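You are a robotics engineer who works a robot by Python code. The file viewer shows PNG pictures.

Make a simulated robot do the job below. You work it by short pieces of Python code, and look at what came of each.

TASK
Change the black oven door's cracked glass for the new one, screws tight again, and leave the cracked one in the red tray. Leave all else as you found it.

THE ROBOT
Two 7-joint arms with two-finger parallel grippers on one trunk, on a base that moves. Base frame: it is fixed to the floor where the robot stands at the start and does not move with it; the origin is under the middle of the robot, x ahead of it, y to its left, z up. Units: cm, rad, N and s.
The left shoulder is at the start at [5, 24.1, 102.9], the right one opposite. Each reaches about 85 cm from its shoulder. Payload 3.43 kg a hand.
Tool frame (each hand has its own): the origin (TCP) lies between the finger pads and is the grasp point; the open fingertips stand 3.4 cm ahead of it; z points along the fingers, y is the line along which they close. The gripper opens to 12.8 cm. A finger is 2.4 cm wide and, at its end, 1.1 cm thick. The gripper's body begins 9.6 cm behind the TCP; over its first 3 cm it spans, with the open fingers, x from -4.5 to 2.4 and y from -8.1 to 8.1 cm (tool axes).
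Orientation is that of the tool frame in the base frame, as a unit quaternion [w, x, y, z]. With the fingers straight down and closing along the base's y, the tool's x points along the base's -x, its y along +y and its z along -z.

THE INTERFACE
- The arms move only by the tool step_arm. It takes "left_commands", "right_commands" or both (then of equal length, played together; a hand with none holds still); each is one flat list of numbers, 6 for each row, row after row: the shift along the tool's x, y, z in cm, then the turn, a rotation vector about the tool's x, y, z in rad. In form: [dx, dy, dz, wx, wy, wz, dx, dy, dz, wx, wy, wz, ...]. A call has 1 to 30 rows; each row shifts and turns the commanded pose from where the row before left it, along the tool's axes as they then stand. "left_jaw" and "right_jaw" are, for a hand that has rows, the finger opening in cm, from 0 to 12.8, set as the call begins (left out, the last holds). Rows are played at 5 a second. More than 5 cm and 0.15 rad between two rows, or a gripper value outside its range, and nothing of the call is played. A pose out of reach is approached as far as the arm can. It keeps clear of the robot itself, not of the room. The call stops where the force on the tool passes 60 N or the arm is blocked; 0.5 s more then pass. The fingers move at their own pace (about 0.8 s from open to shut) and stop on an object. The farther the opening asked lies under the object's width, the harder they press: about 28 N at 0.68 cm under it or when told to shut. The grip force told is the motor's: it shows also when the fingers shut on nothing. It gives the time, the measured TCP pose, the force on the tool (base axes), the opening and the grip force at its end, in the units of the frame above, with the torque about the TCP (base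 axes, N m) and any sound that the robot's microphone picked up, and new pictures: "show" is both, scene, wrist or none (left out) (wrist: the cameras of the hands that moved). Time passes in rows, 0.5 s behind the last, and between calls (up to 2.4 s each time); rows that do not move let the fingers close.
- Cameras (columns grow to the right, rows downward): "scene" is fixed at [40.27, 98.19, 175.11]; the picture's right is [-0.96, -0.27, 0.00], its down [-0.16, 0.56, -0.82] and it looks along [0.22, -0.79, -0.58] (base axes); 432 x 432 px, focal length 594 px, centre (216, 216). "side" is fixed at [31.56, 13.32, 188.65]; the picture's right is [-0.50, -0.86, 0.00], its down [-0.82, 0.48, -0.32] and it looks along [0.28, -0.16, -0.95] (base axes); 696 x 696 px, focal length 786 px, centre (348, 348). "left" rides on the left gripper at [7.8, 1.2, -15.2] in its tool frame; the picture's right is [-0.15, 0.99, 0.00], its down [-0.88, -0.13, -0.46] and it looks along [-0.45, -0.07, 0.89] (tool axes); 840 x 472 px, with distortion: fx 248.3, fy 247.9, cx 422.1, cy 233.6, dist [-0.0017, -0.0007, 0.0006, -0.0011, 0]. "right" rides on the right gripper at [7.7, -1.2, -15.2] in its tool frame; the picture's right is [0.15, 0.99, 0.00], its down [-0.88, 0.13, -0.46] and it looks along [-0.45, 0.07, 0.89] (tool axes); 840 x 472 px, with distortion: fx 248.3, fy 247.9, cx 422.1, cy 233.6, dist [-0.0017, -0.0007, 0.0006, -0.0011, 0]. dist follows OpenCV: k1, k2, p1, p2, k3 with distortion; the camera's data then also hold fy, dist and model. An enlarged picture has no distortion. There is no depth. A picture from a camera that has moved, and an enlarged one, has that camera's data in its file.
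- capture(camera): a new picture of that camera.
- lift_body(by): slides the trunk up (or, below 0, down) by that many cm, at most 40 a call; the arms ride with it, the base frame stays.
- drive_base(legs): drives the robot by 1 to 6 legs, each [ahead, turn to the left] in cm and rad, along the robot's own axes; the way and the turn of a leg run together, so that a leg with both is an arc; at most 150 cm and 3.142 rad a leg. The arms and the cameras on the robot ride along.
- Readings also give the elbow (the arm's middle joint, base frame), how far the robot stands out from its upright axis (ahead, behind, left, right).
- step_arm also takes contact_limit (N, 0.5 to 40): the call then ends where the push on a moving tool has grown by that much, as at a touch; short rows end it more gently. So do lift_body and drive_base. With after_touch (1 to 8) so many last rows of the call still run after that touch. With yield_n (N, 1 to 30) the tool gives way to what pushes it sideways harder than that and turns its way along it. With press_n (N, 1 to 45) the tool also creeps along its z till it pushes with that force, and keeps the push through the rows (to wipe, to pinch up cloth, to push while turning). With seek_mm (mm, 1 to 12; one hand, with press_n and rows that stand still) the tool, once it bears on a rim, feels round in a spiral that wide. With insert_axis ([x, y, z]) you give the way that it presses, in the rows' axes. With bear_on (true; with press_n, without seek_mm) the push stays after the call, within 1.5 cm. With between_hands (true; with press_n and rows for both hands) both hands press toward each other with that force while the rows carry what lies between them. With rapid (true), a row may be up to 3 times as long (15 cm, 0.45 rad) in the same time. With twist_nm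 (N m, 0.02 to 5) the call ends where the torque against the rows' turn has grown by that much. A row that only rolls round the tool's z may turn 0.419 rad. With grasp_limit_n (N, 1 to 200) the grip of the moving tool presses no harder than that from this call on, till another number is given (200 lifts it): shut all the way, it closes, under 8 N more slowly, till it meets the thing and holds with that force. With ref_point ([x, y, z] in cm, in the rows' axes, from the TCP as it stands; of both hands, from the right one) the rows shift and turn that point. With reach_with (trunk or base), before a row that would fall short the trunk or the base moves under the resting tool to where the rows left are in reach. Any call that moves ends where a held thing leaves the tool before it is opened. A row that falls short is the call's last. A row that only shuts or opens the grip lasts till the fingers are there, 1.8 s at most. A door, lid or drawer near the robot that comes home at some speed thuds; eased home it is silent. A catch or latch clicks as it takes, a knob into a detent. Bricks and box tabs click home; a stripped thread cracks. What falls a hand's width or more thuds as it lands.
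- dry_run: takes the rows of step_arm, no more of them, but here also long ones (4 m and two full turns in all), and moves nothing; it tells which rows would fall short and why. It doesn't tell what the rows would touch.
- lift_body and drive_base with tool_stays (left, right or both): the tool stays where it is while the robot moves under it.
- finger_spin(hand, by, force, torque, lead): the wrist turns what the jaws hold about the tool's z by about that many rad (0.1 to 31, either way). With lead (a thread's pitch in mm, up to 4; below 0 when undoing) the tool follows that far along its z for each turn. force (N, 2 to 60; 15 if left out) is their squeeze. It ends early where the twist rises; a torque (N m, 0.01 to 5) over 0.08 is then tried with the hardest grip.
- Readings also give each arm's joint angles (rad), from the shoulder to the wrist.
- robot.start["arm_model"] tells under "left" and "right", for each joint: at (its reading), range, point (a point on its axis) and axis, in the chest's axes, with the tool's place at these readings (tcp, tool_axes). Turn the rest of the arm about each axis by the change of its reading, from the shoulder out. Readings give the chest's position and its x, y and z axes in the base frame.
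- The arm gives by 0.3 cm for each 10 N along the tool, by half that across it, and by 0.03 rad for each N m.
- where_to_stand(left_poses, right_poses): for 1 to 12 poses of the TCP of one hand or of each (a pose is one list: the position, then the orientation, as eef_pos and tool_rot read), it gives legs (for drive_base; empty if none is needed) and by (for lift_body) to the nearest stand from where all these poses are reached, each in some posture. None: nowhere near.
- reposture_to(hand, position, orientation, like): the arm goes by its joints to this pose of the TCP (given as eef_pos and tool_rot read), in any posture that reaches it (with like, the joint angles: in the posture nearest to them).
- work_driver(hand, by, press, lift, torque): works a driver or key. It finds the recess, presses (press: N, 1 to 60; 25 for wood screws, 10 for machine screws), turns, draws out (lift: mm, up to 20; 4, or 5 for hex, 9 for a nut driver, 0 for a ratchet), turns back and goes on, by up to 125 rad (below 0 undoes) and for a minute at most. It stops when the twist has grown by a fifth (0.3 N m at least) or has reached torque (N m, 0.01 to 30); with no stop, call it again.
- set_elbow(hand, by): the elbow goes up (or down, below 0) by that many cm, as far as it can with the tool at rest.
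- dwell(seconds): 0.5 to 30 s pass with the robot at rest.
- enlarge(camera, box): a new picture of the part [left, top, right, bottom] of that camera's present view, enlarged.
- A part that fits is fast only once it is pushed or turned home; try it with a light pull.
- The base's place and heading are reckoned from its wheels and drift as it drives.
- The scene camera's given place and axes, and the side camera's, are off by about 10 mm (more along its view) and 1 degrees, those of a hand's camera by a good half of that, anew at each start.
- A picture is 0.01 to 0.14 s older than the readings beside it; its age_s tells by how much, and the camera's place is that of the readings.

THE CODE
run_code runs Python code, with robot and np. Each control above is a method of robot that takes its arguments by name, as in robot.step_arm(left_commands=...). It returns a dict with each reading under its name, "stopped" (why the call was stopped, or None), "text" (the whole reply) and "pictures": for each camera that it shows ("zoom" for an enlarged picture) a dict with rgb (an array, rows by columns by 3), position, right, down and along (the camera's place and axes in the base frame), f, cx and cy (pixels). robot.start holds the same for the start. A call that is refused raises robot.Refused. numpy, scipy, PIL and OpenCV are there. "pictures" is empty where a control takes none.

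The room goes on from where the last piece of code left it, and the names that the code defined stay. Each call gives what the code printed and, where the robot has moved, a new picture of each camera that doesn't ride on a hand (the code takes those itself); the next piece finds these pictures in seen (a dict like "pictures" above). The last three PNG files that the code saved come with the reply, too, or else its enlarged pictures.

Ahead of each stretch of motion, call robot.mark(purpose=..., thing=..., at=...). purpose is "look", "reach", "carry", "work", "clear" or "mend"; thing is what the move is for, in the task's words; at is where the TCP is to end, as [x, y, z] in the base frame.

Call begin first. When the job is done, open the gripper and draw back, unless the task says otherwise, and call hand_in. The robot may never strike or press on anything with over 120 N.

Request:
begin()

```text
The code runs in /workdir/runs/start0.
t: 0.0
left_eef_pos: [36.18, 25.12, 111.73]
left_tool_rot: [0.0, -0.002, 1.0, 0.0]
left_ft_force: [-0.4, 1.0, -0.3]
left_moment: [-0.01, 0.0, 0.03]
left_width: 12.82
left_grip_force: 0.1
left_joint angles: [-0.267, 2.473, 0.833, 1.618, 2.48, -1.803, 0.677]
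left_elbow: [12.99, 42.19, 126.79]
right_eef_pos: [30.49, -2.15, 113.96]
right_tool_rot: [0.0, 0.0, 1.0, 0.0]
right_ft_force: [0.5, 0.4, 0.8]
right_moment: [0.03, 0.02, -0.01]
right_width: 12.81
right_grip_force: 0.1
right_joint angles: [2.292, 0.211, -1.272, 1.454, -0.845, 2.011, -1.618]
right_elbow: [27.76, -28.64, 123.65]
trunk travel left (down, up): [-20.0, 20.1]
robot x, y, heading: [0.17, 0.09, -0.001]
stands out: [41.0, 28.0, 49.7, 35.3]
chest position: [0.01, -0.04, 102.89]
chest axes: [[1.0, 0.0, 0.0], [0.0, 1.0, 0.0], [0.0, 0.0, 1.0]]
at 0 s; pictures: scene, side
```

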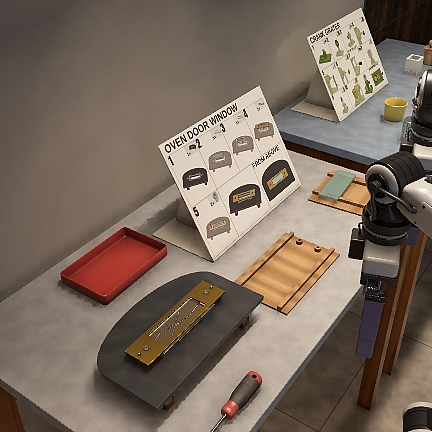

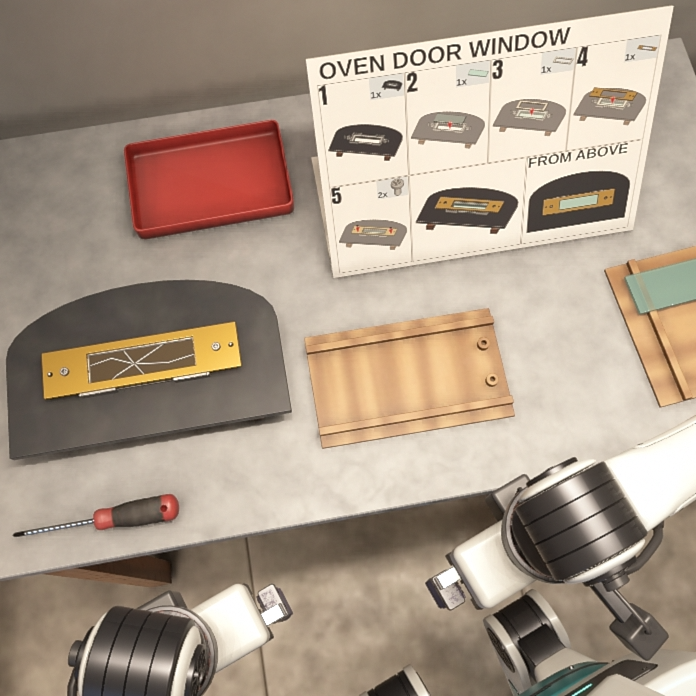

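```python
from PIL import Image
import json
print({k:(v if k not in('pictures','text') else None) for k,v in robot.start.items()})
def save(p,n): Image.fromarray(np.asarray(p['rgb']).astype('uint8')).save(n)
z=robot.enlarge(camera='side',box=[300,0,680,290]);save(z['pictures']['zoom'],'a.png')
z=robot.enlarge(camera='side',box=[20,270,270,460]);save(z['pictures']['zoom'],'b.png')
z=robot.enlarge(camera='scene',box=[80,250,280,420]);save(z['pictures']['zoom'],'c.png')
print({k:(v if k!='rgb' else v.shape) for k,v in z['pictures']['zoom'].items()})
```

```text
{'stopped': None, 'text': None, 't': 0.0, 'left_eef_pos': [36.18, 25.12, 111.73], 'left_tool_rot': [0.0, -0.002, 1.0, 0.0], 'left_ft_force': [-0.4, 1.0, -0.3], 'left_moment': [-0.01, 0.0, 0.03], 'left_width': 12.82, 'left_grip_force': 0.1, 'left_joint angles': [-0.267, 2.473, 0.833, 1.618, 2.48, -1.803, 0.677], 'left_elbow': [12.99, 42.19, 126.79], 'right_eef_pos': [30.49, -2.15, 113.96], 'right_tool_rot': [0.0, 0.0, 1.0, 0.0], 'right_ft_force': [0.5, 0.4, 0.8], 'right_moment': [0.03, 0.02, -0.01], 'right_width': 12.81, 'right_grip_force': 0.1, 'right_joint angles': [2.292, 0.211, -1.272, 1.454, -0.845, 2.011, -1.618], 'right_elbow': [27.76, -28.64, 123.65], 'trunk travel left (down, up)': [-20.0, 20.1], 'robot x, y, heading': [0.17, 0.09, -0.001], 'stands out': [41.0, 28.0, 49.7, 35.3], 'chest position': [0.01, -0.04, 102.89], 'chest axes': [[1.0, 0.0, 0.0], [0.0, 1.0, 0.0], [0.0, 0.0, 1.0]], 'pictures': None, 'arm_model': {'left': {'at': [-0.26651, 2.47278, 0.83287, 1.61705, 2.48046, -1.80223, 0.67701], 'range': [[-1.15192, 2.96706], [-0.40143, 2.56563], [-2.56563, 2.56563], [0.03491, 2.51327], [-2.86234, 2.86234], [-2.00713, 2.00713], [-3.00197, 3.00197]], 'point': [[5.0, 17.68, 0.0], [5.0, 24.12, 0.0], [6.92, 29.88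, 7.04], [12.94, 42.17, 23.99], [20.72, 37.52, 27.74], [36.21, 25.1, 32.43], [36.22, 25.1, 26.93]], 'axis': [[0.0, -1.0, 0.0], [0.9647, 0.0, -0.2633], [-0.2066, -0.62, -0.7569], [0.6039, 0.5279, -0.5972], [-0.7595, 0.6085, -0.23], [-0.6252, -0.7804, -0.0003], [-0.0008, 0.0002, 1.0]], 'slides': [False, False, False, False, False, False, False], 'tcp': [36.23, 25.1, 8.83], 'tool_axes': [[-1.0, -0.0016, -0.0008], [-0.0016, 1.0, -0.0002], [0.0008, -0.0002, -1.0]]}, 'right': {'at': [2.29179, 0.21084, -1.27252, 1.45456, -0.84526, 2.00992, -1.61705], 'range': [[-1.15192, 2.96706], [-0.40143, 2.56563], [-2.56563, 2.56563], [0.03491, 2.51327], [-2.86234, 2.86234], [-2.00713, 2.00713], [-3.00197, 3.00197]], 'point': [[5.0, -17.67, 0.0], [5.0, -24.11, 0.0], [11.83, -26.06, 6.0], [27.68, -28.73, 20.72], [29.55, -20.68, 26.0], [30.4, -2.24, 34.68], [30.4, -2.24, 29.18]], 'axis': [[0.0, -1.0, 0.0], [0.6602, 0.0, -0.7511], [0.7345, -0.2092, 0.6456], [-0.6772, -0.2873, 0.6774], [0.0417, 0.9041, 0.4252], [-0.9989, 0.0459, 0.0003], [-0.0003, 0.0001, -1.0]], 'slides': [False, False, False, False, False, False, False], 'tcp': [30.39, -2.24, 11.08], 'tool_axes': [[-1.0, -0.0003, 0.0003], [-0.0003, 1.0, 0.0001], [-0.0003, 0.0001, -1.0]]}}}
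{'position': array([ 40.27,  98.19, 175.11]), 'right': array([-0.9632, -0.2688,  0.    ]), 'down': array([-0.1556,  0.5576, -0.8154]), 'along': array([ 0.2191, -0.7854, -0.5789]), 'f': 1281.9, 'cx': 293.8, 'cy': -34.6, 'age_s': 0.016, 'rgb': (432, 432, 3)}
at 0 s; pictures: a.png, b.png, c.png
```

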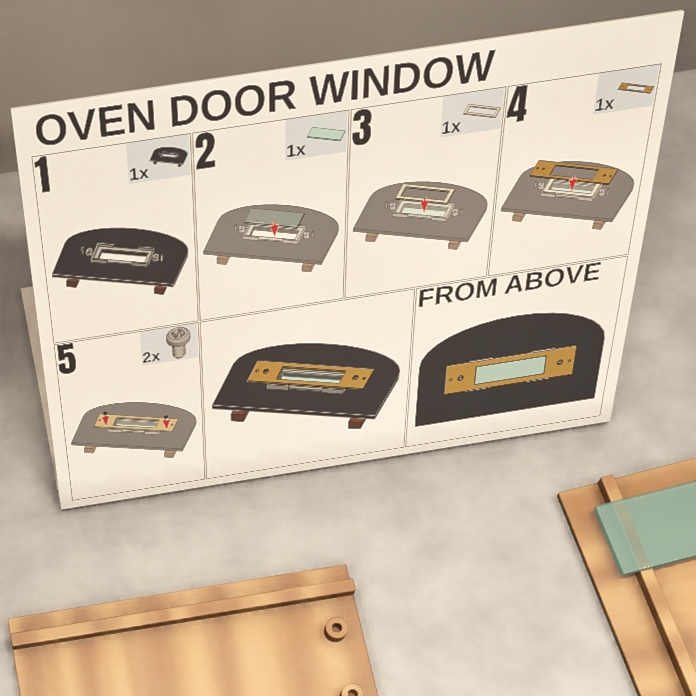

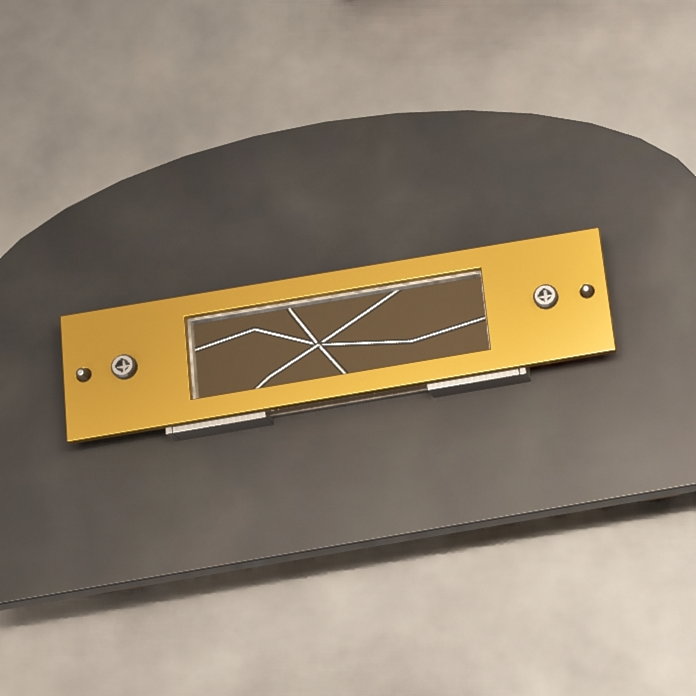

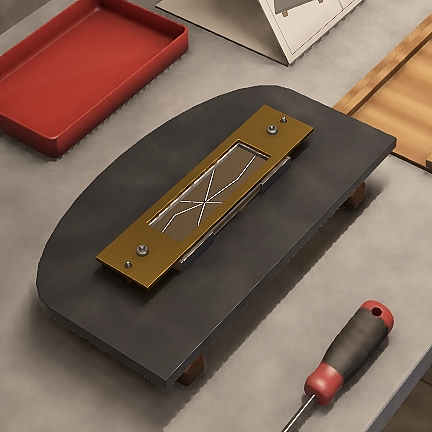

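```python
z=robot.enlarge(camera='side',box=[315,75,505,195]);save(z['pictures']['zoom'],'a.png')
z=robot.enlarge(camera='side',box=[480,35,665,160]);save(z['pictures']['zoom'],'b.png')
z=robot.enlarge(camera='side',box=[322,90,438,206]);save(z['pictures']['zoom'],'c.png')
```

```text
at 0 s; pictures: a.png, b.png, c.png
```

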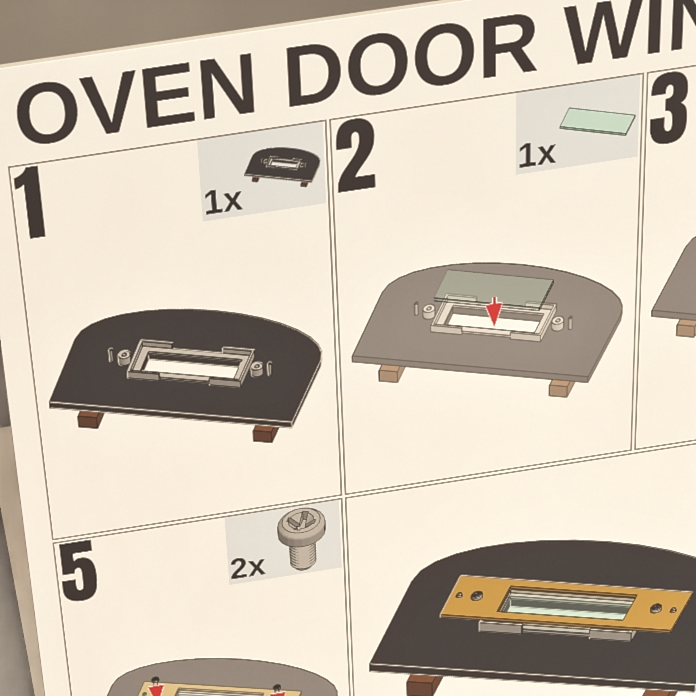

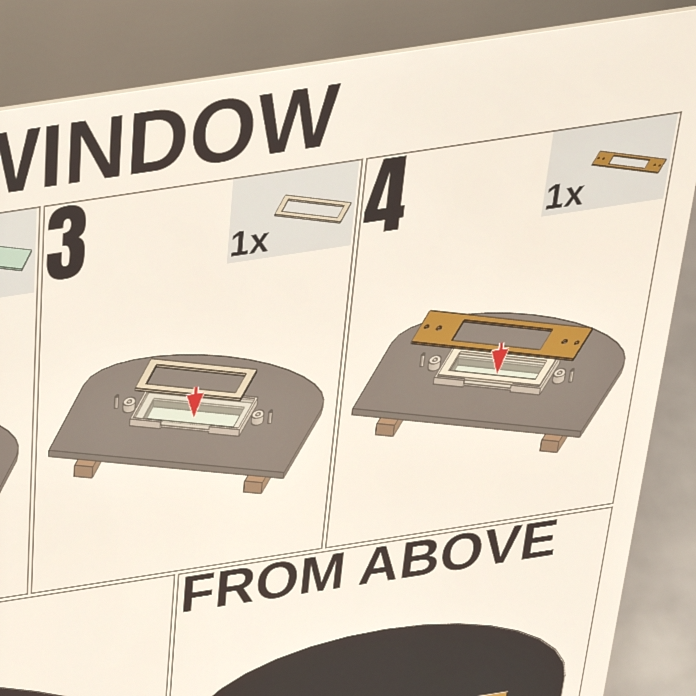

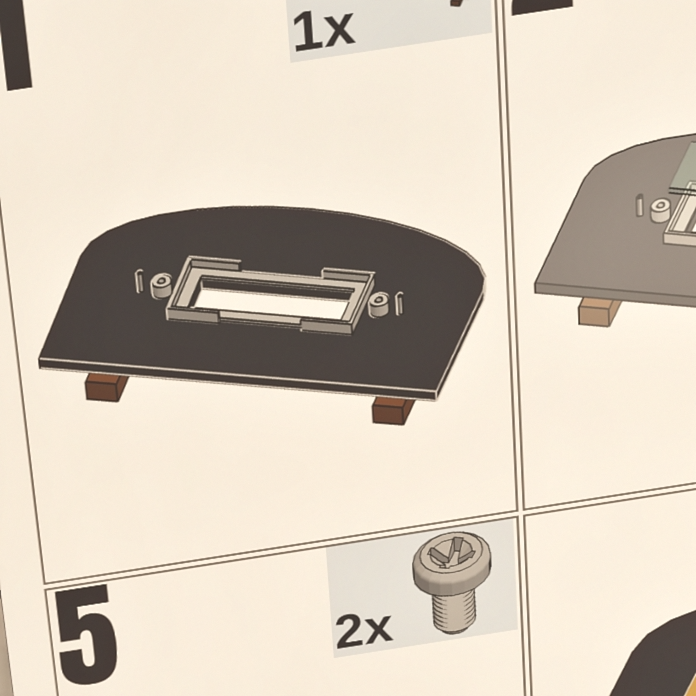

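```python
z=robot.enlarge(camera='side',box=[295,280,525,470]);save(z['pictures']['zoom'],'a.png')
z=robot.enlarge(camera='scene',box=[225,140,385,320]);save(z['pictures']['zoom'],'b.png')
z=robot.enlarge(camera='side',box=[0,430,200,600]);save(z['pictures']['zoom'],'c.png')
```

```text
at 0 s; pictures: a.png, b.png, c.png
```

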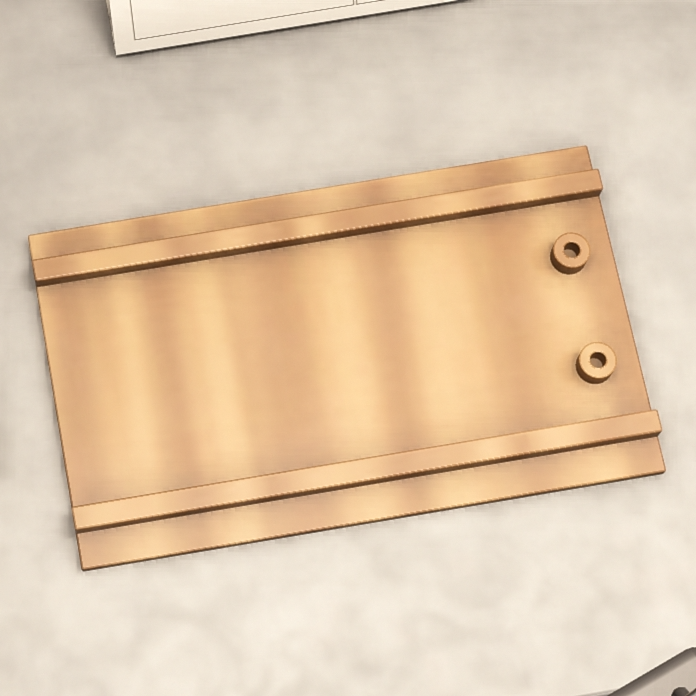

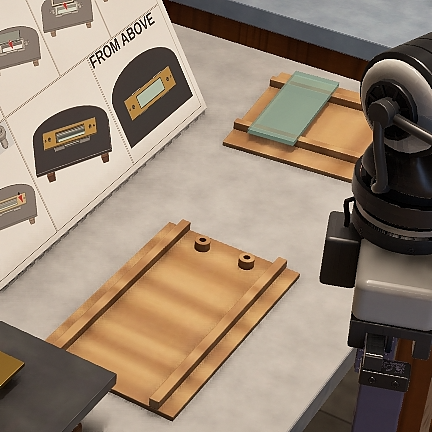

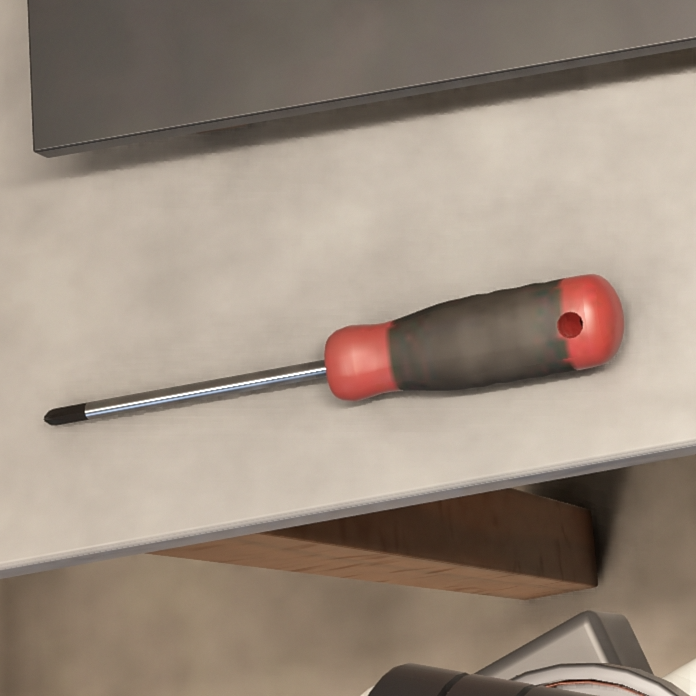

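```python
L0=robot.capture(camera='left')['pictures']['left'];save(L0,'a.png')
R0=robot.capture(camera='right')['pictures']['right'];save(R0,'b.png')
for p in (L0,R0): print({k:(v if k!='rgb' else v.shape) for k,v in p.items()})
S0=robot.start['pictures']
for c in S0: print(c,{k:(v if k!='rgb' else v.shape) for k,v in S0[c].items()})
```

```text
{'position': array([ 28.6 ,  26.23, 126.95]), 'right': array([ 1.450e-01,  9.895e-01, -7.000e-04]), 'down': array([ 0.8811, -0.1287,  0.4552]), 'along': array([ 0.4503, -0.0666, -0.8904]), 'f': 248.3, 'cx': 422.1, 'cy': 233.6, 'fy': 247.9, 'dist': array([-0.0017, -0.0007,  0.0006, -0.0011,  0.    ]), 'model': 'radial', 'age_s': 0.047, 'rgb': (472, 840, 3)}
{'position': array([ 22.79,  -3.32, 129.29]), 'right': array([-0.1469,  0.9892,  0.    ]), 'down': array([0.8805, 0.1307, 0.4555]), 'along': array([ 0.4506,  0.0669, -0.8903]), 'f': 248.3, 'cx': 422.1, 'cy': 233.6, 'fy': 247.9, 'dist': array([-0.0017, -0.0007,  0.0006, -0.0011,  0.    ]), 'model': 'radial', 'age_s': 0.032, 'rgb': (472, 840, 3)}
scene {'position': array([ 40.27,  98.19, 175.11]), 'right': array([-0.9632, -0.2688,  0.    ]), 'down': array([-0.1556,  0.5576, -0.8154]), 'along': array([ 0.2191, -0.7854, -0.5789]), 'f': 593.5, 'cx': 216.0, 'cy': 216.0, 'age_s': 0.016, 'rgb': (432, 432, 3)}
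right {'position': array([ 22.79,  -3.32, 129.29]), 'right': array([-0.1469,  0.9892,  0.    ]), 'down': array([0.8805, 0.1307, 0.4555]), 'along': array([ 0.4506,  0.0669, -0.8903]), 'f': 248.3, 'cx': 422.1, 'cy': 233.6, 'fy': 247.9, 'dist': array([-0.0017, -0.0007,  0.0006, -0.0011,  0.    ]), 'model': 'radial', 'age_s': 0.032, 'rgb': (472, 840, 3)}
left {'position': array([ 28.6 ,  26.23, 126.95]), 'right': array([ 1.450e-01,  9.895e-01, -7.000e-04]), 'down': array([ 0.8811, -0.1287,  0.4552]), 'along': array([ 0.4503, -0.0666, -0.8904]), 'f': 248.3, 'cx': 422.1, 'cy': 233.6, 'fy': 247.9, 'dist': array([-0.0017, -0.0007,  0.0006, -0.0011,  0.    ]), 'model': 'radial', 'age_s': 0.047, 'rgb': (472, 840, 3)}
side {'position': array([ 31.56,  13.32, 188.65]), 'right': array([-0.5019, -0.8649,  0.    ]), 'down': array([-0.8199,  0.4758, -0.3183]), 'along': array([ 0.2753, -0.1598, -0.948 ]), 'f': 786.5, 'cx': 348.0, 'cy': 348.0, 'age_s': 0.024, 'rgb': (696, 696, 3)}
at 0 s; pictures: a.png, b.png
```

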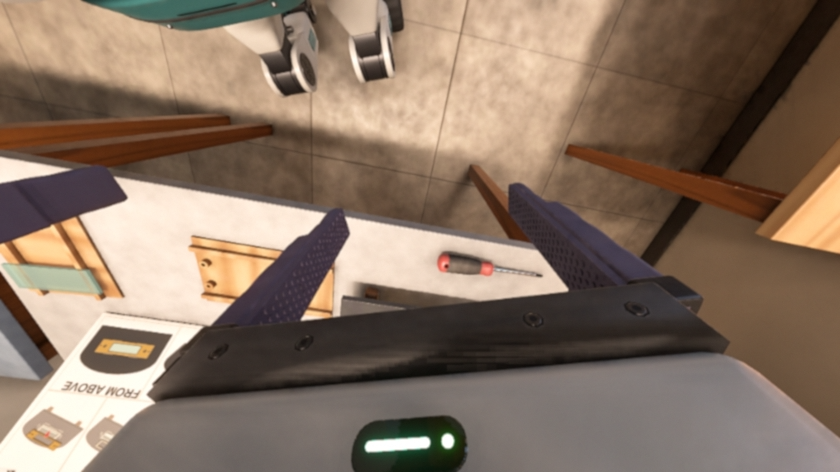

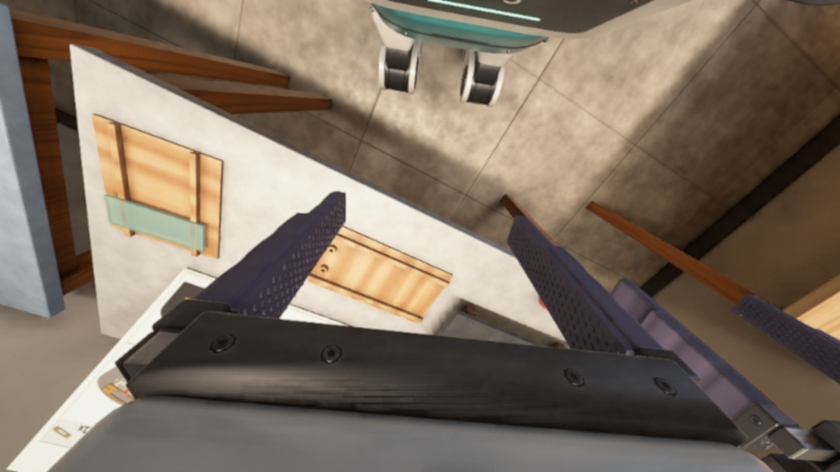

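```python
import cv2
from scipy.spatial.transform import Rotation as Rot
from scipy.optimize import least_squares
np.set_printoptions(precision=3,suppress=True,linewidth=160)
def ray(p,u,v):
    if 'dist' in p and p.get('dist') is not None:
        K=np.array([[p['f'],0,p['cx']],[0,p.get('fy',p['f']),p['cy']],[0,0,1]])
        x,y=cv2.undistortPoints(np.array([[[u,v]]],float),K,np.array(p['dist'],float))[0,0]
    else:
        x,y=(u-p['cx'])/p['f'],(v-p['cy'])/p.get('fy',p['f'])
    d=np.array(p['along'])+x*np.array(p['right'])+y*np.array(p['down'])
    return np.array(p['position'],float),d/np.linalg.norm(d)
def tri(*obs):
    A=np.zeros((3,3));b=np.zeros(3);rs=[ray(*o) for o in obs]
    for o,d in rs:
        M=np.eye(3)-np.outer(d,d);A+=M;b+=M@o
    X=np.linalg.solve(A,b)
    return X,np.array([np.linalg.norm(np.cross(X-o,d)) for o,d in rs])
def onz(p,u,v,z):
    o,d=ray(p,u,v);return o+d*(z-o[2])/d[2]
def proj(p,X):
    d=np.array(X,float)-p['position'];z=d@p['along']
    return np.array([p['cx']+p['f']*(d@p['right'])/z,p['cy']+p.get('fy',p['f'])*(d@p['down'])/z])
def zoom(cam,box,n=None):
    p=robot.enlarge(camera=cam,box=[int(round(b)) for b in box])['pictures']['zoom']
    if n: save(p,n)
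    return p
def zc(cam,u,v,s,n=None): return zoom(cam,[u-s/2,v-s/2,u+s/2,v+s/2],n)
sA=zc('side',90,372,116,'a.png'); sB=zc('side',195,350,116,'b.png')
cA=zoom('scene',[115,260,235,380],'c.png')
for p in (sA,sB,cA): print({k:(v if k!='rgb' else v.shape) for k,v in p.items()})
```

```text
{'position': array([ 31.56,  13.32, 188.65]), 'right': array([-0.502, -0.865,  0.   ]), 'down': array([-0.82 ,  0.476, -0.318]), 'along': array([ 0.275, -0.16 , -0.948]), 'f': 4719.3, 'cx': 1896.0, 'cy': 204.0, 'age_s': 0.024, 'rgb': (696, 696, 3)}
{'position': array([ 31.56,  13.32, 188.65]), 'right': array([-0.502, -0.865,  0.   ]), 'down': array([-0.82 ,  0.476, -0.318]), 'along': array([ 0.275, -0.16 , -0.948]), 'f': 4719.3, 'cx': 1266.0, 'cy': 336.0, 'age_s': 0.024, 'rgb': (696, 696, 3)}
{'position': array([ 40.27,  98.19, 175.11]), 'right': array([-0.963, -0.269,  0.   ]), 'down': array([-0.156,  0.558, -0.815]), 'along': array([ 0.219, -0.785, -0.579]), 'f': 2136.4, 'cx': 363.6, 'cy': -158.4, 'age_s': 0.016, 'rgb': (432, 432, 3)}
at 0 s; pictures: a.png, b.png, c.png
```

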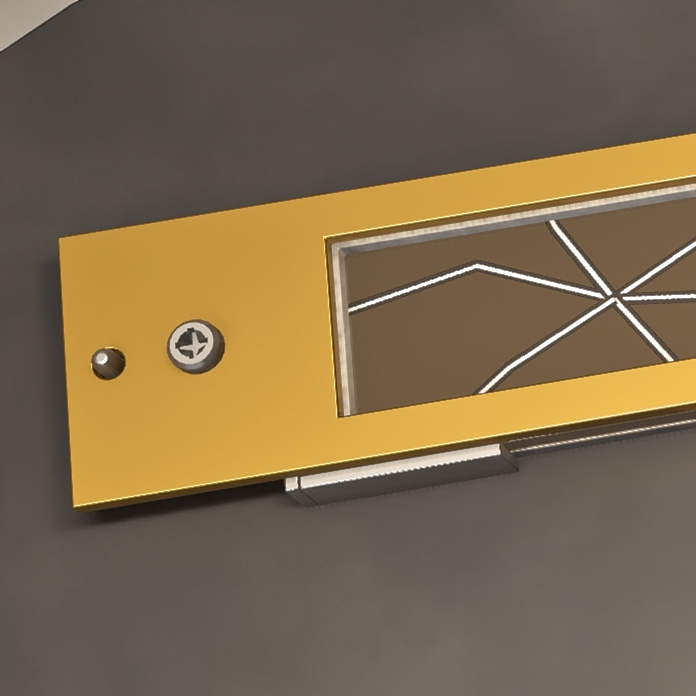

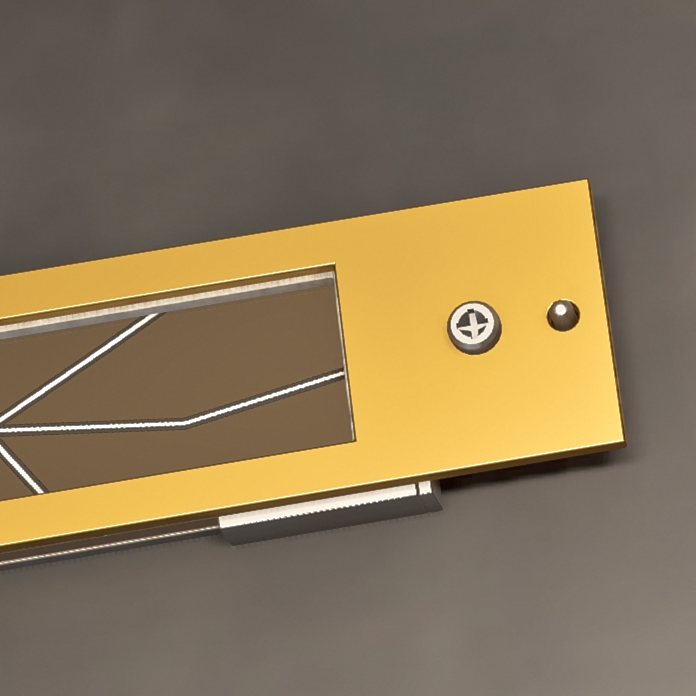

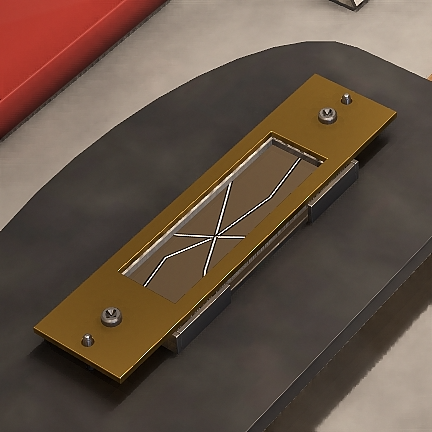

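```python
c1=zc('scene',152,345,72,'a.png'); c2=zc('scene',205,305,72,'b.png'); c3=zc('scene',238,395,74,'c.png')
P={}
P['scrA']=tri((sA,193,343),(cA,111,314))
P['scrB']=tri((sB,472,324),(cA,328,113))
P['fA_far']=tri((sA,59,238),(cA,33,327))
P['fA_near']=tri((sA,73,506),(cA,121,379))
P['fB_far']=tri((sB,588,180),(cA,314,73))
P['fB_near']=tri((sB,624,442),(cA,397,112))
P['pinA']=tri((sA,102,358),(cA,86,336))
P['pinB']=tri((sB,561,310),(cA,346,95))
for k,v in P.items(): print(k,v)
```

```text
scrA (array([73.521, 29.87 , 93.288]), array([1., 1.]))
scrB (array([67.315, 11.808, 92.469]), array([0.923, 0.923]))
fA_far (array([77.187, 31.438, 92.968]), array([1.05, 1.05]))
fA_near (array([71.612, 33.507, 93.056]), array([0.997, 0.997]))
fB_far (array([69.248,  8.097, 91.865]), array([0.908, 0.908]))
fB_near (array([63.601, 10.199, 91.957]), array([0.831, 0.831]))
pinA (array([74.155, 31.637, 93.369]), array([0.986, 0.986]))
pinB (array([66.724, 10.004, 92.378]), array([0.875, 0.875]))
at 0 s; pictures: a.png, b.png, c.png
```

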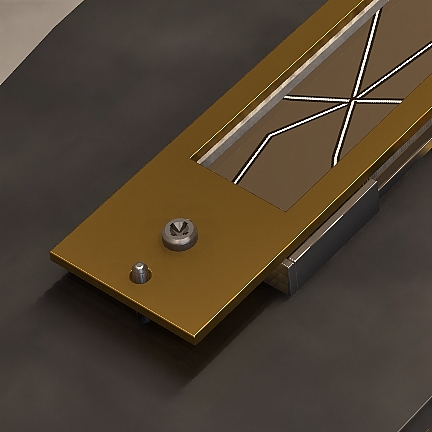

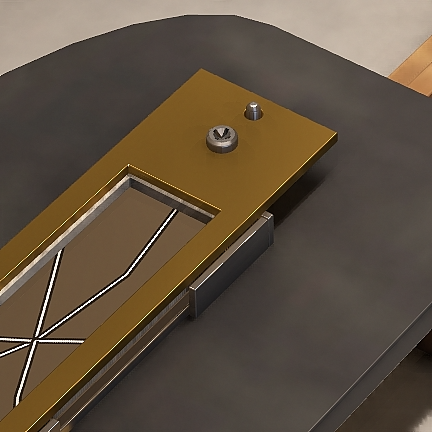

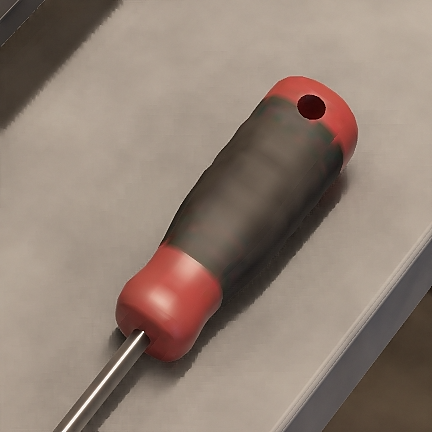

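```python
r1=zoom('right',[60,90,260,290],'a.png'); r2=zoom('right',[300,200,500,350],'b.png'); l1=zoom('left',[330,220,570,330],'c.png')
for p in (r1,r2,l1): print({k:(v if k!='rgb' else v.shape) for k,v in p.items()})
```

```text
{'position': array([ 22.79,  -3.32, 129.29]), 'right': array([-0.147,  0.989,  0.   ]), 'down': array([0.88 , 0.131, 0.456]), 'along': array([ 0.451,  0.067, -0.89 ]), 'f': 584.7, 'cx': 1020.6, 'cy': 341.6, 'age_s': 0.032, 'rgb': (475, 840, 3)}
{'position': array([ 22.79,  -3.32, 129.29]), 'right': array([-0.147,  0.989,  0.   ]), 'down': array([0.88 , 0.131, 0.456]), 'along': array([ 0.451,  0.067, -0.89 ]), 'f': 783.5, 'cx': 489.2, 'cy': 106.4, 'age_s': 0.032, 'rgb': (475, 840, 3)}
{'position': array([ 28.6 ,  26.23, 126.95]), 'right': array([ 0.145,  0.99 , -0.001]), 'down': array([ 0.881, -0.129,  0.455]), 'along': array([ 0.45 , -0.067, -0.89 ]), 'f': 868.1, 'cx': 321.5, 'cy': 92.2, 'age_s': 0.047, 'rgb': (475, 840, 3)}
at 0 s; pictures: a.png, b.png, c.png
```

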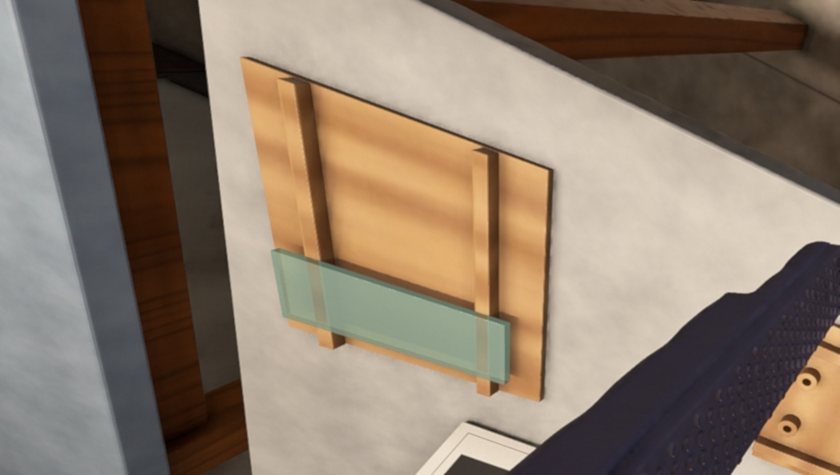

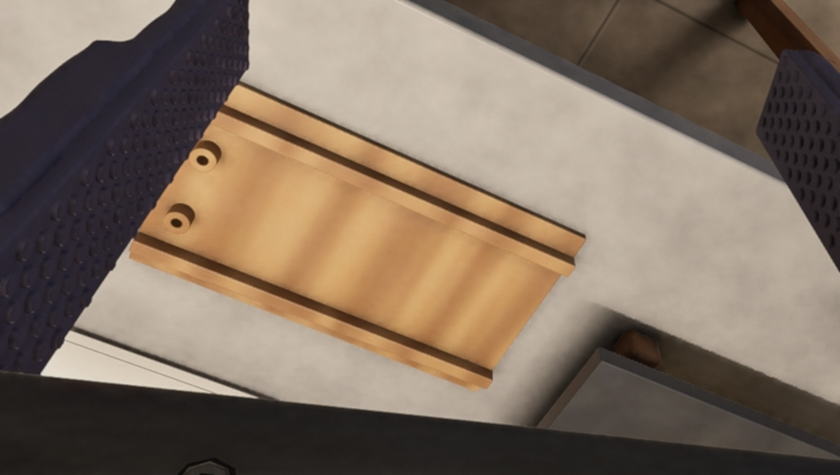

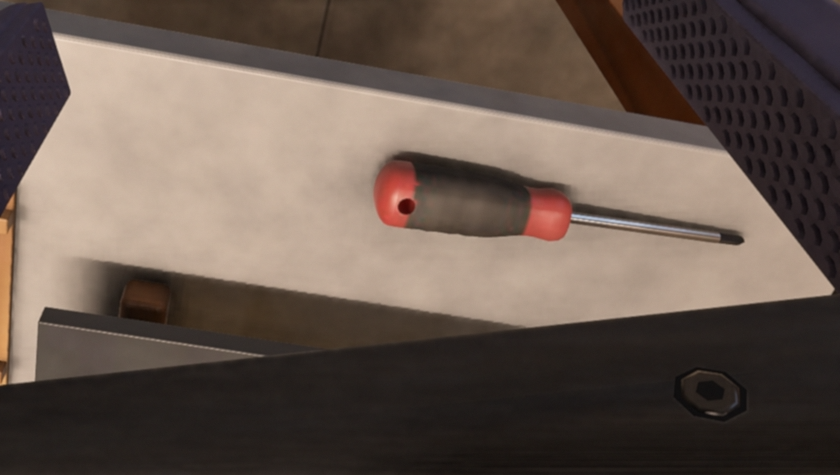

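```python
l2=zoom('left',[0,190,290,330],'a.png'); s3=zoom('side',[536,245,696,405],'b.png'); c4=zoom('scene',[300,150,380,230],'c.png')
```

```text
at 0 s; pictures: a.png, b.png, c.png
```

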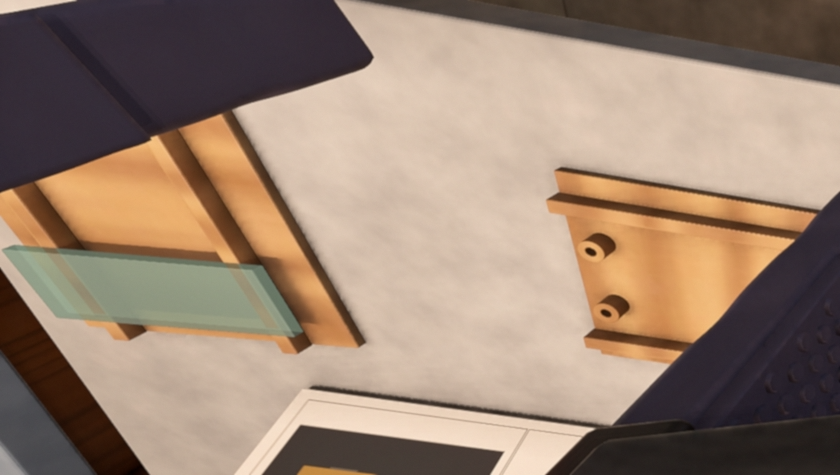

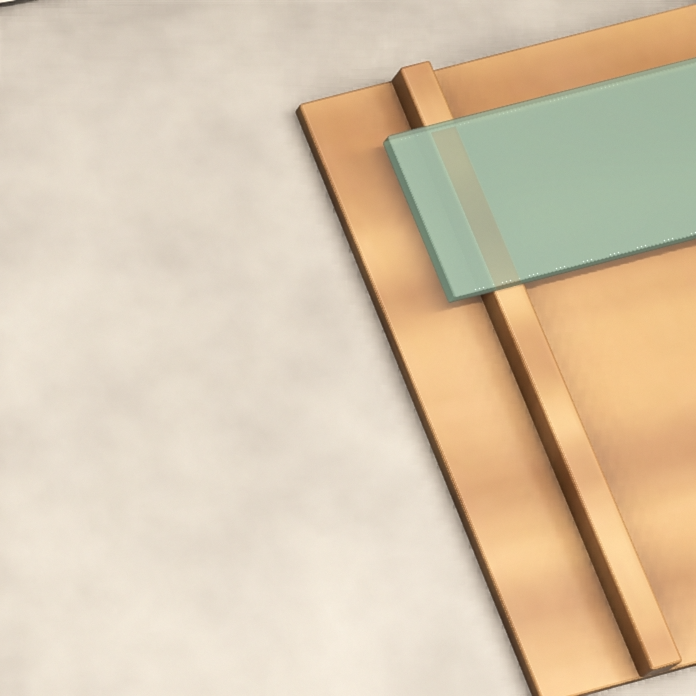

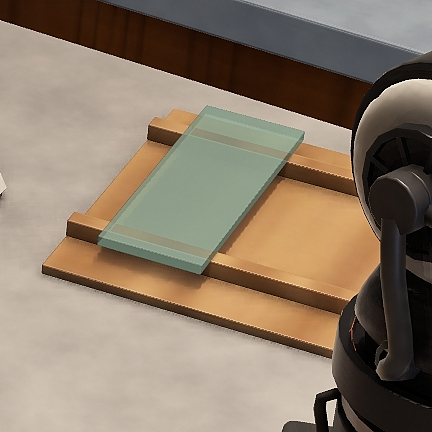

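```python
c5=zoom('scene',[230,215,345,330],'a.png'); c6=zoom('scene',[55,205,175,325],'b.png'); s4=zoom('side',[115,85,305,275],'c.png')
s5=zoom('side',[295,280,525,470]); s6=zoom('side',[0,430,200,600]); s7=zoom('side',[300,0,680,290])
```

```text
at 0 s; pictures: a.png, b.png, c.png
```

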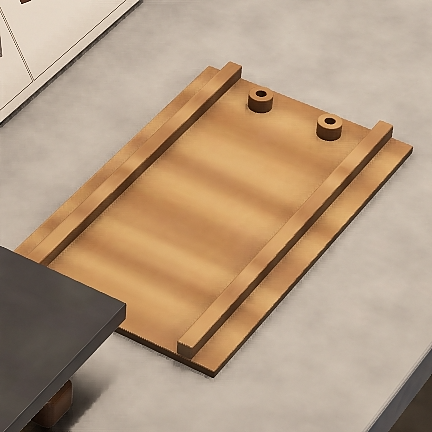

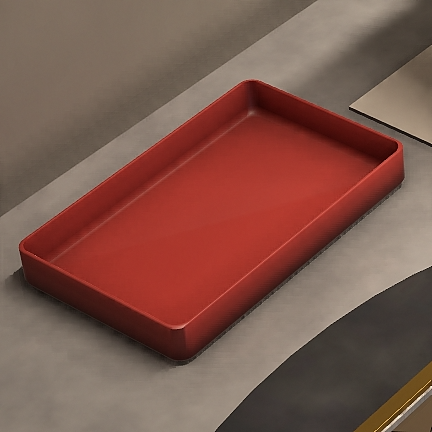

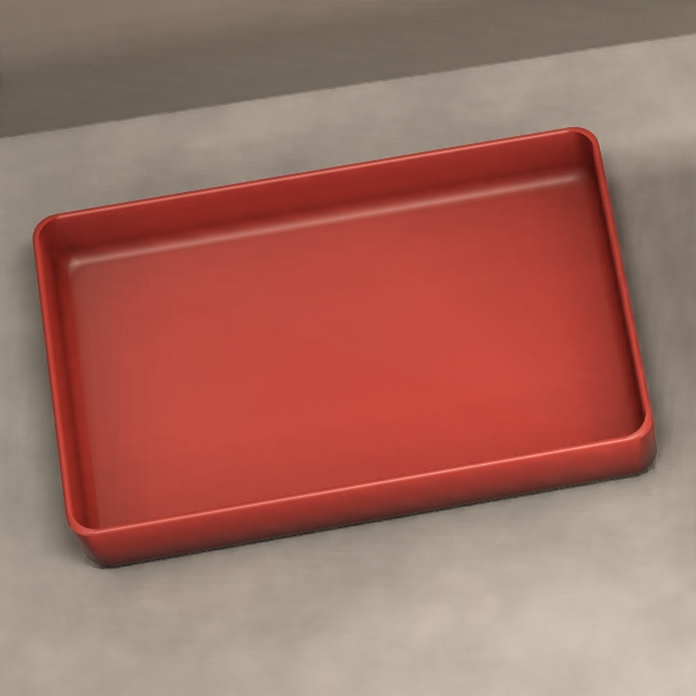

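```python
s8=zoom('side',[230,350,346,466],'a.png')
def slim(p,cam,ep=0):
    q={k:v for k,v in p.items() if k!='rgb'};q['cam']=cam;q['ep']=ep;return q
OBS=[]
def ob(name,p,cam,u,v,sig=1.5,ep=0): OBS.append((name,slim(p,cam,ep),u,v,sig))
for n,l in {
'scrA':[(sA,'side',193,343),(cA,'scene',111,314),(c1,'scene',179,228)],
'scrB':[(sB,'side',472,324),(cA,'scene',328,113),(c2,'scene',222,134)],
'fA_far':[(sA,'side',59,238),(c1,'scene',50,251)],
'fA_near':[(sA,'side',73,506),(c1,'scene',195,336)],
'fB_far':[(sB,'side',588,180),(c2,'scene',202,69)],
'fB_near':[(sB,'side',624,442),(c2,'scene',338,133)],
'pinA':[(sA,'side',102,358),(c1,'scene',139,266)],
'pinB':[(sB,'side',561,310),(c2,'scene',253,105)],
'sockN':[(s5,'side',598,359),(c5,'scene',330,121),(l2,'left',590,252),(r2,'right',202,160),(r1,'right',806,382)],
'sockF':[(s5,'side',572,249),(c5,'scene',261,93),(l2,'left',606,313),(r2,'right',176,222),(r1,'right',787,428)],
'b1NL':[(s5,'side',82,568),(c5,'scene',215,371),(r2,'right',585,237)],
'b1NR':[(s5,'side',665,470),(c5,'scene',412,146),(l2,'left',555,171),(r2,'right',239,85)],
'b2FL':[(s3,'side',301,105),(c4,'scene',42,264),(r1,'right',541,400),(l2,'left',359,346)],
'gFL':[(s3,'side',389,138),(c4,'scene',99,237),(r1,'right',505,383),(l2,'left',296,336)],
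'gNL':[(s3,'side',455,297),(c4,'scene',202,264),(r1,'right',505,323),(l2,'left',256,268)],
'gFR':[(c4,'scene',207,106),(r1,'right',282,317),(l2,'left',52,317)],
'gNR':[(c4,'scene',305,131),(r1,'right',272,251),(l2,'left',3,249)],
'sdHole':[(s6,'side',570,325),(c3,'scene',311,106),(l1,'left',406,206)],
'sdTip':[(s6,'side',44,417),(l1,'left',744,240)],
'doorNR':[(l1,'left',40,322),(r2,'right',603,360),(c5,'scene',126,304)],
'trayNL':[(s4,'side',76,529),(c6,'scene',180,327)],
'trayNR':[(s4,'side',648,429),(c6,'scene',401,146)],
'trayFL':[(s4,'side',39,223),(c6,'scene',21,244)],
'trayFR':[(s4,'side',592,132),(c6,'scene',252,81)],
}.items():
    for p,c,u,v in l: ob(n,p,c,u,v,4 if n.startswith('tray') else 1.5)
SAMEZ=[['scrA','scrB'],['pinA','pinB'],['fA_far','fA_near','fB_far','fB_near'],['sockN','sockF'],['b1NL','b1NR','b2FL'],['gFL','gNL','gFR','gNR'],['trayNL','trayNR','trayFL','trayFR']]
CAMS=['side','scene','left','right']
CAL={c:np.zeros(6) for c in CAMS}
def fix(p,cam,cal=None):
    c=(cal or CAL)[cam]
    R=np.array([p['right'],p['down'],p['along']],float).T
    R2=R@Rot.from_rotvec(c[:3]).as_matrix()
    q=dict(p);q['right'],q['down'],q['along']=R2.T;q['position']=np.array(p['position'])+R@c[3:]
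    return q
def BA():
    names=sorted({o[0] for o in OBS})
    X0=np.array([tri(*[(fix(o[1],o[1]['cam']),o[2],o[3]) for o in OBS if o[0]==n])[0] for n in names])
    def res(x):
        cal={c:x[6*i:6*i+6] for i,c in enumerate(CAMS)};X=dict(zip(names,x[24:].reshape(-1,3)));r=[]
        for n,p,u,v,s in OBS: r+=list((proj(fix(p,p['cam'],cal),X[n])-[u,v])/s)
        for c in CAMS:
            k=1 if c in('side','scene') else .55
            r+=list(cal[c][:3]/(.012*k))+list(cal[c][3:]/(np.array([.7,.7,1.2])*k))
        for g in SAMEZ:
            for n in g[1:]: r.append((X[n][2]-X[g[0]][2])/.03)
        return np.array(r)
    s=least_squares(res,np.r_[np.concatenate([CAL[c] for c in CAMS]),X0.ravel()],loss='soft_l1')
    for i,c in enumerate(CAMS): CAL[c]=s.x[6*i:6*i+6]
    return dict(zip(names,s.x[24:].reshape(-1,3))),s
W,s=BA()
for c in CAMS: print(c,np.degrees(CAL[c][:3]),CAL[c][3:])
for n,X in W.items(): print(n,X)
print(np.abs(s.fun[:2*len(OBS)]).max(),np.sqrt((s.fun[:2*len(OBS)]**2).mean()))
d=W['scrA']-W['scrB'];print(np.linalg.norm(d),np.degrees(np.arctan2(d[1],d[0])))
```

```text
side [-0.079 -0.368 -0.687] [-0.274 -0.298  2.29 ]
scene [ 0.823 -0.633 -0.03 ] [ 0.607 -1.239 -0.452]
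left [-0.163 -0.478 -0.045] [0.297 0.132 0.014]
right [ 0.069 -0.281  0.221] [-0.097 -0.292  0.151]
b1NL [51.166  6.565 89.009]
b1NR [ 42.879 -16.731  89.017]
b2FL [ 53.834 -38.549  89.004]
doorNR [56.078  8.099 94.174]
fA_far [76.705 31.101 95.898]
fA_near [71.334 32.997 95.901]
fB_far [68.846  8.825 95.896]
fB_near [63.467 10.725 95.896]
gFL [ 51.287 -39.439  90.551]
gFR [ 47.615 -54.096  90.557]
gNL [ 46.057 -38.125  90.546]
gNR [ 42.411 -52.625  90.554]
pinA [73.746 31.241 96.28 ]
pinB [66.466 10.578 96.28 ]
scrA [73.142 29.532 96.295]
scrB [67.064 12.278 96.297]
sdHole [53.596 26.702 91.54 ]
sdTip [60.297 44.471 88.827]
sockF [ 52.823 -18.351  90.027]
sockN [ 48.147 -16.684  90.029]
trayFL [101.567  10.077  91.415]
trayFR [ 94.799 -10.117  91.413]
trayNL [89.008 14.246 91.413]
trayNR [82.396 -5.942 91.412]
22.369542041702857 2.1212590970409098
18.293187034585394 70.59587697835087
at 0 s; pictures: a.png
```

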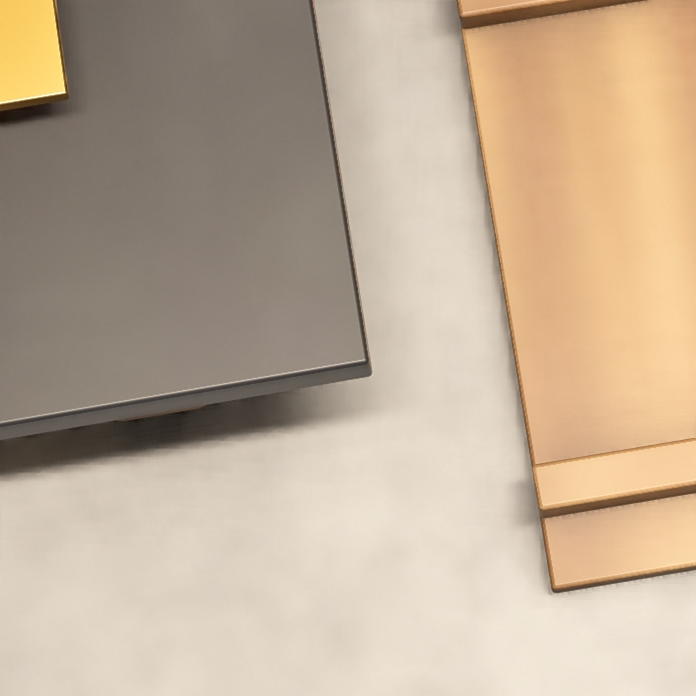

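```python
ob('doorNR',s8,'side',366,360)
W,s=BA()
for i,o in enumerate(OBS):
    r=s.fun[2*i:2*i+2]*o[4]
    if np.abs(r).max()>2: print(o[0],o[1]['cam'],r)
lf=zoom('left',[300,150,580,310],'a.png'); rf=zoom('right',[290,150,570,310],'b.png'); cf=zoom('scene',[330,275,420,365],'c.png')
for p in (lf,rf,cf): print({k:(v if k!='rgb' else v.shape) for k,v in p.items()})
```

```text
b1NR right [-33.581 -14.594]
gNL scene [-0.154  2.174]
gNL left [-2.73   1.157]
gFR left [ 3.708 -0.278]
trayNL scene [-2.181 -0.107]
trayFR scene [-0.041 -2.181]
{'position': array([ 28.6 ,  26.23, 126.95]), 'right': array([ 0.145,  0.99 , -0.001]), 'down': array([ 0.881, -0.129,  0.455]), 'along': array([ 0.45 , -0.067, -0.89 ]), 'f': 733.5, 'cx': 366.0, 'cy': 248.1, 'age_s': 0.047, 'rgb': (475, 840, 3)}
{'position': array([ 22.79,  -3.32, 129.29]), 'right': array([-0.147,  0.989,  0.   ]), 'down': array([0.88 , 0.131, 0.456]), 'along': array([ 0.451,  0.067, -0.89 ]), 'f': 733.5, 'cx': 395.6, 'cy': 248.1, 'age_s': 0.032, 'rgb': (475, 840, 3)}
{'position': array([ 40.27,  98.19, 175.11]), 'right': array([-0.963, -0.269,  0.   ]), 'down': array([-0.156,  0.558, -0.815]), 'along': array([ 0.219, -0.785, -0.579]), 'f': 2848.6, 'cx': -547.2, 'cy': -283.2, 'age_s': 0.016, 'rgb': (432, 432, 3)}
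at 0 s; pictures: a.png, b.png, c.png
```

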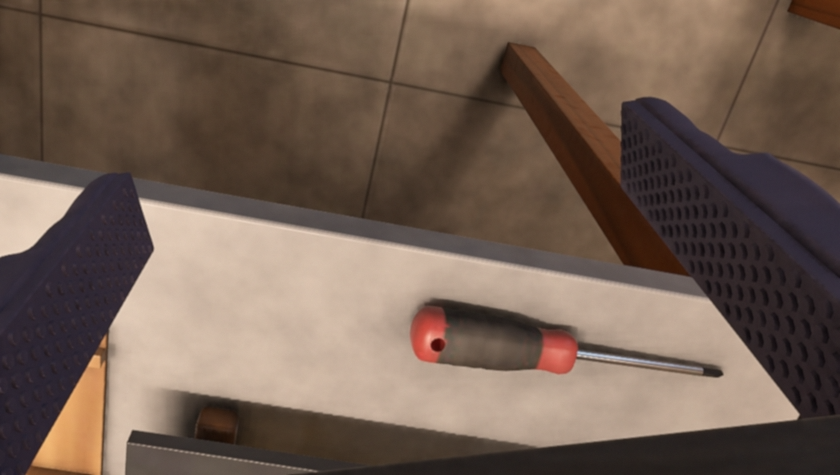

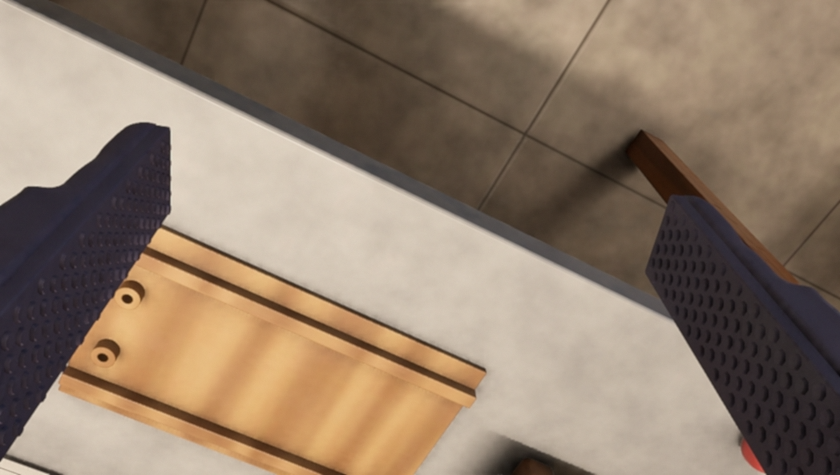

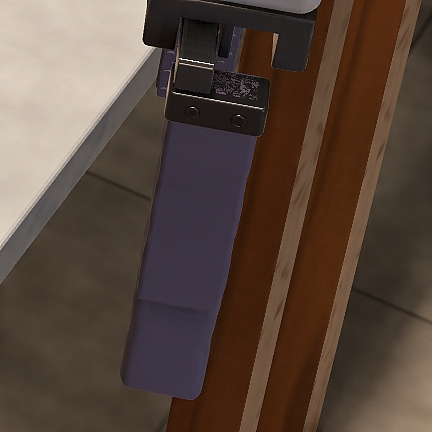

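```python
OBS[:]=[o for o in OBS if not(o[0]=='b1NR' and o[1]['cam']=='right')]
def Rq(q): return Rot.from_quat([q[1],q[2],q[3],q[0]]).as_matrix()
def qR(R):
    q=Rot.from_matrix(R).as_quat();return [float(q[3]),float(q[0]),float(q[1]),float(q[2])]
st=robot.start
def pose(r,h): return np.array(r[h+'_eef_pos'],float),Rq(r[h+'_tool_rot'])
for h,p,pts in (('left',lf,[(131,174),(153,249),(622,103),(621,181)]),('right',rf,[(170,128),(170,211),(671,196),(647,270)])):
    t,R=pose(st,h)
    Rc=np.array([p['right'],p['down'],p['along']]).T
    print(h,'cam in tool',R.T@(p['position']-t),'\n',R.T@Rc)
    for (u,v),loc in zip(pts,[(1.2,-6.41,3.4),(-1.2,-6.41,3.4),(1.2,6.41,3.4),(-1.2,6.41,3.4)]):
        o,d=ray(p,u,v);o=R.T@(o-t);d=R.T@d
        o2,d2=ray(fix(p,h),u,v);o2=R.T@(o2-t);d2=R.T@d2
        print(loc,proj(p,t+R@np.array(loc)),(u,v),'ray at z=3.4',o+d*(3.4-o[2])/d[2],o2+d2*(3.4-o2[2])/d2[2])
t,R=pose(st,'left')
for loc in [(1.2,7.5,3.4),(-1.2,7.5,3.4),(1.2,6.4,3.4),(-1.2,6.4,3.4)]: print(proj(fix(cf,'scene'),t+R@np.array(loc)),proj(cf,t+R@np.array(loc)))
```

```text
left cam in tool [  7.575   1.14  -15.22 ] 
 [[-0.149 -0.881 -0.45 ]
 [ 0.989 -0.132 -0.068]
 [ 0.001 -0.455  0.89 ]]
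(1.2, -6.41, 3.4) [127.05  179.641] (131, 174) ray at z=3.4 [ 1.343 -6.256  3.4  ] [ 1.15  -6.257  3.4  ]
(-1.2, -6.41, 3.4) [151.774 256.814] (153, 249) ray at z=3.4 [-0.961 -6.305  3.4  ] [-1.177 -6.315  3.4  ]
(1.2, 6.41, 3.4) [603.249 111.357] (622, 103) ray at z=3.4 [1.351 6.891 3.4  ] [1.156 6.975 3.4  ]
(-1.2, 6.41, 3.4) [603.546 195.543] (621, 181) ray at z=3.4 [-0.838  6.882  3.4  ] [-1.043  6.961  3.4  ]
right cam in tool [  7.7   -1.17 -15.33] 
 [[ 0.147 -0.88  -0.451]
 [ 0.989  0.131  0.067]
 [ 0.    -0.456  0.89 ]]
(1.2, -6.41, 3.4) [161.753 115.023] (170, 128) ray at z=3.4 [ 0.875 -6.193  3.4  ] [ 1.153 -6.35   3.4  ]
(-1.2, -6.41, 3.4) [161.472 198.325] (170, 211) ray at z=3.4 [-1.554 -6.173  3.4  ] [-1.235 -6.346  3.4  ]
(1.2, 6.41, 3.4) [634.247 181.81 ] (671, 196) ray at z=3.4 [0.942 7.539 3.4  ] [1.149 7.134 3.4  ]
(-1.2, 6.41, 3.4) [609.866 258.332] (647, 270) ray at z=3.4 [-1.413  7.586  3.4  ] [-1.16   7.164  3.4  ]
[193.789 397.792] [181.011 315.855]
[115.798 382.106] [103.149 300.673]
[196.174 372.128] [183.241 290.624]
[118.919 356.749] [106.111 275.732]
at 0 s; pictures: none, as the robot has not moved
```

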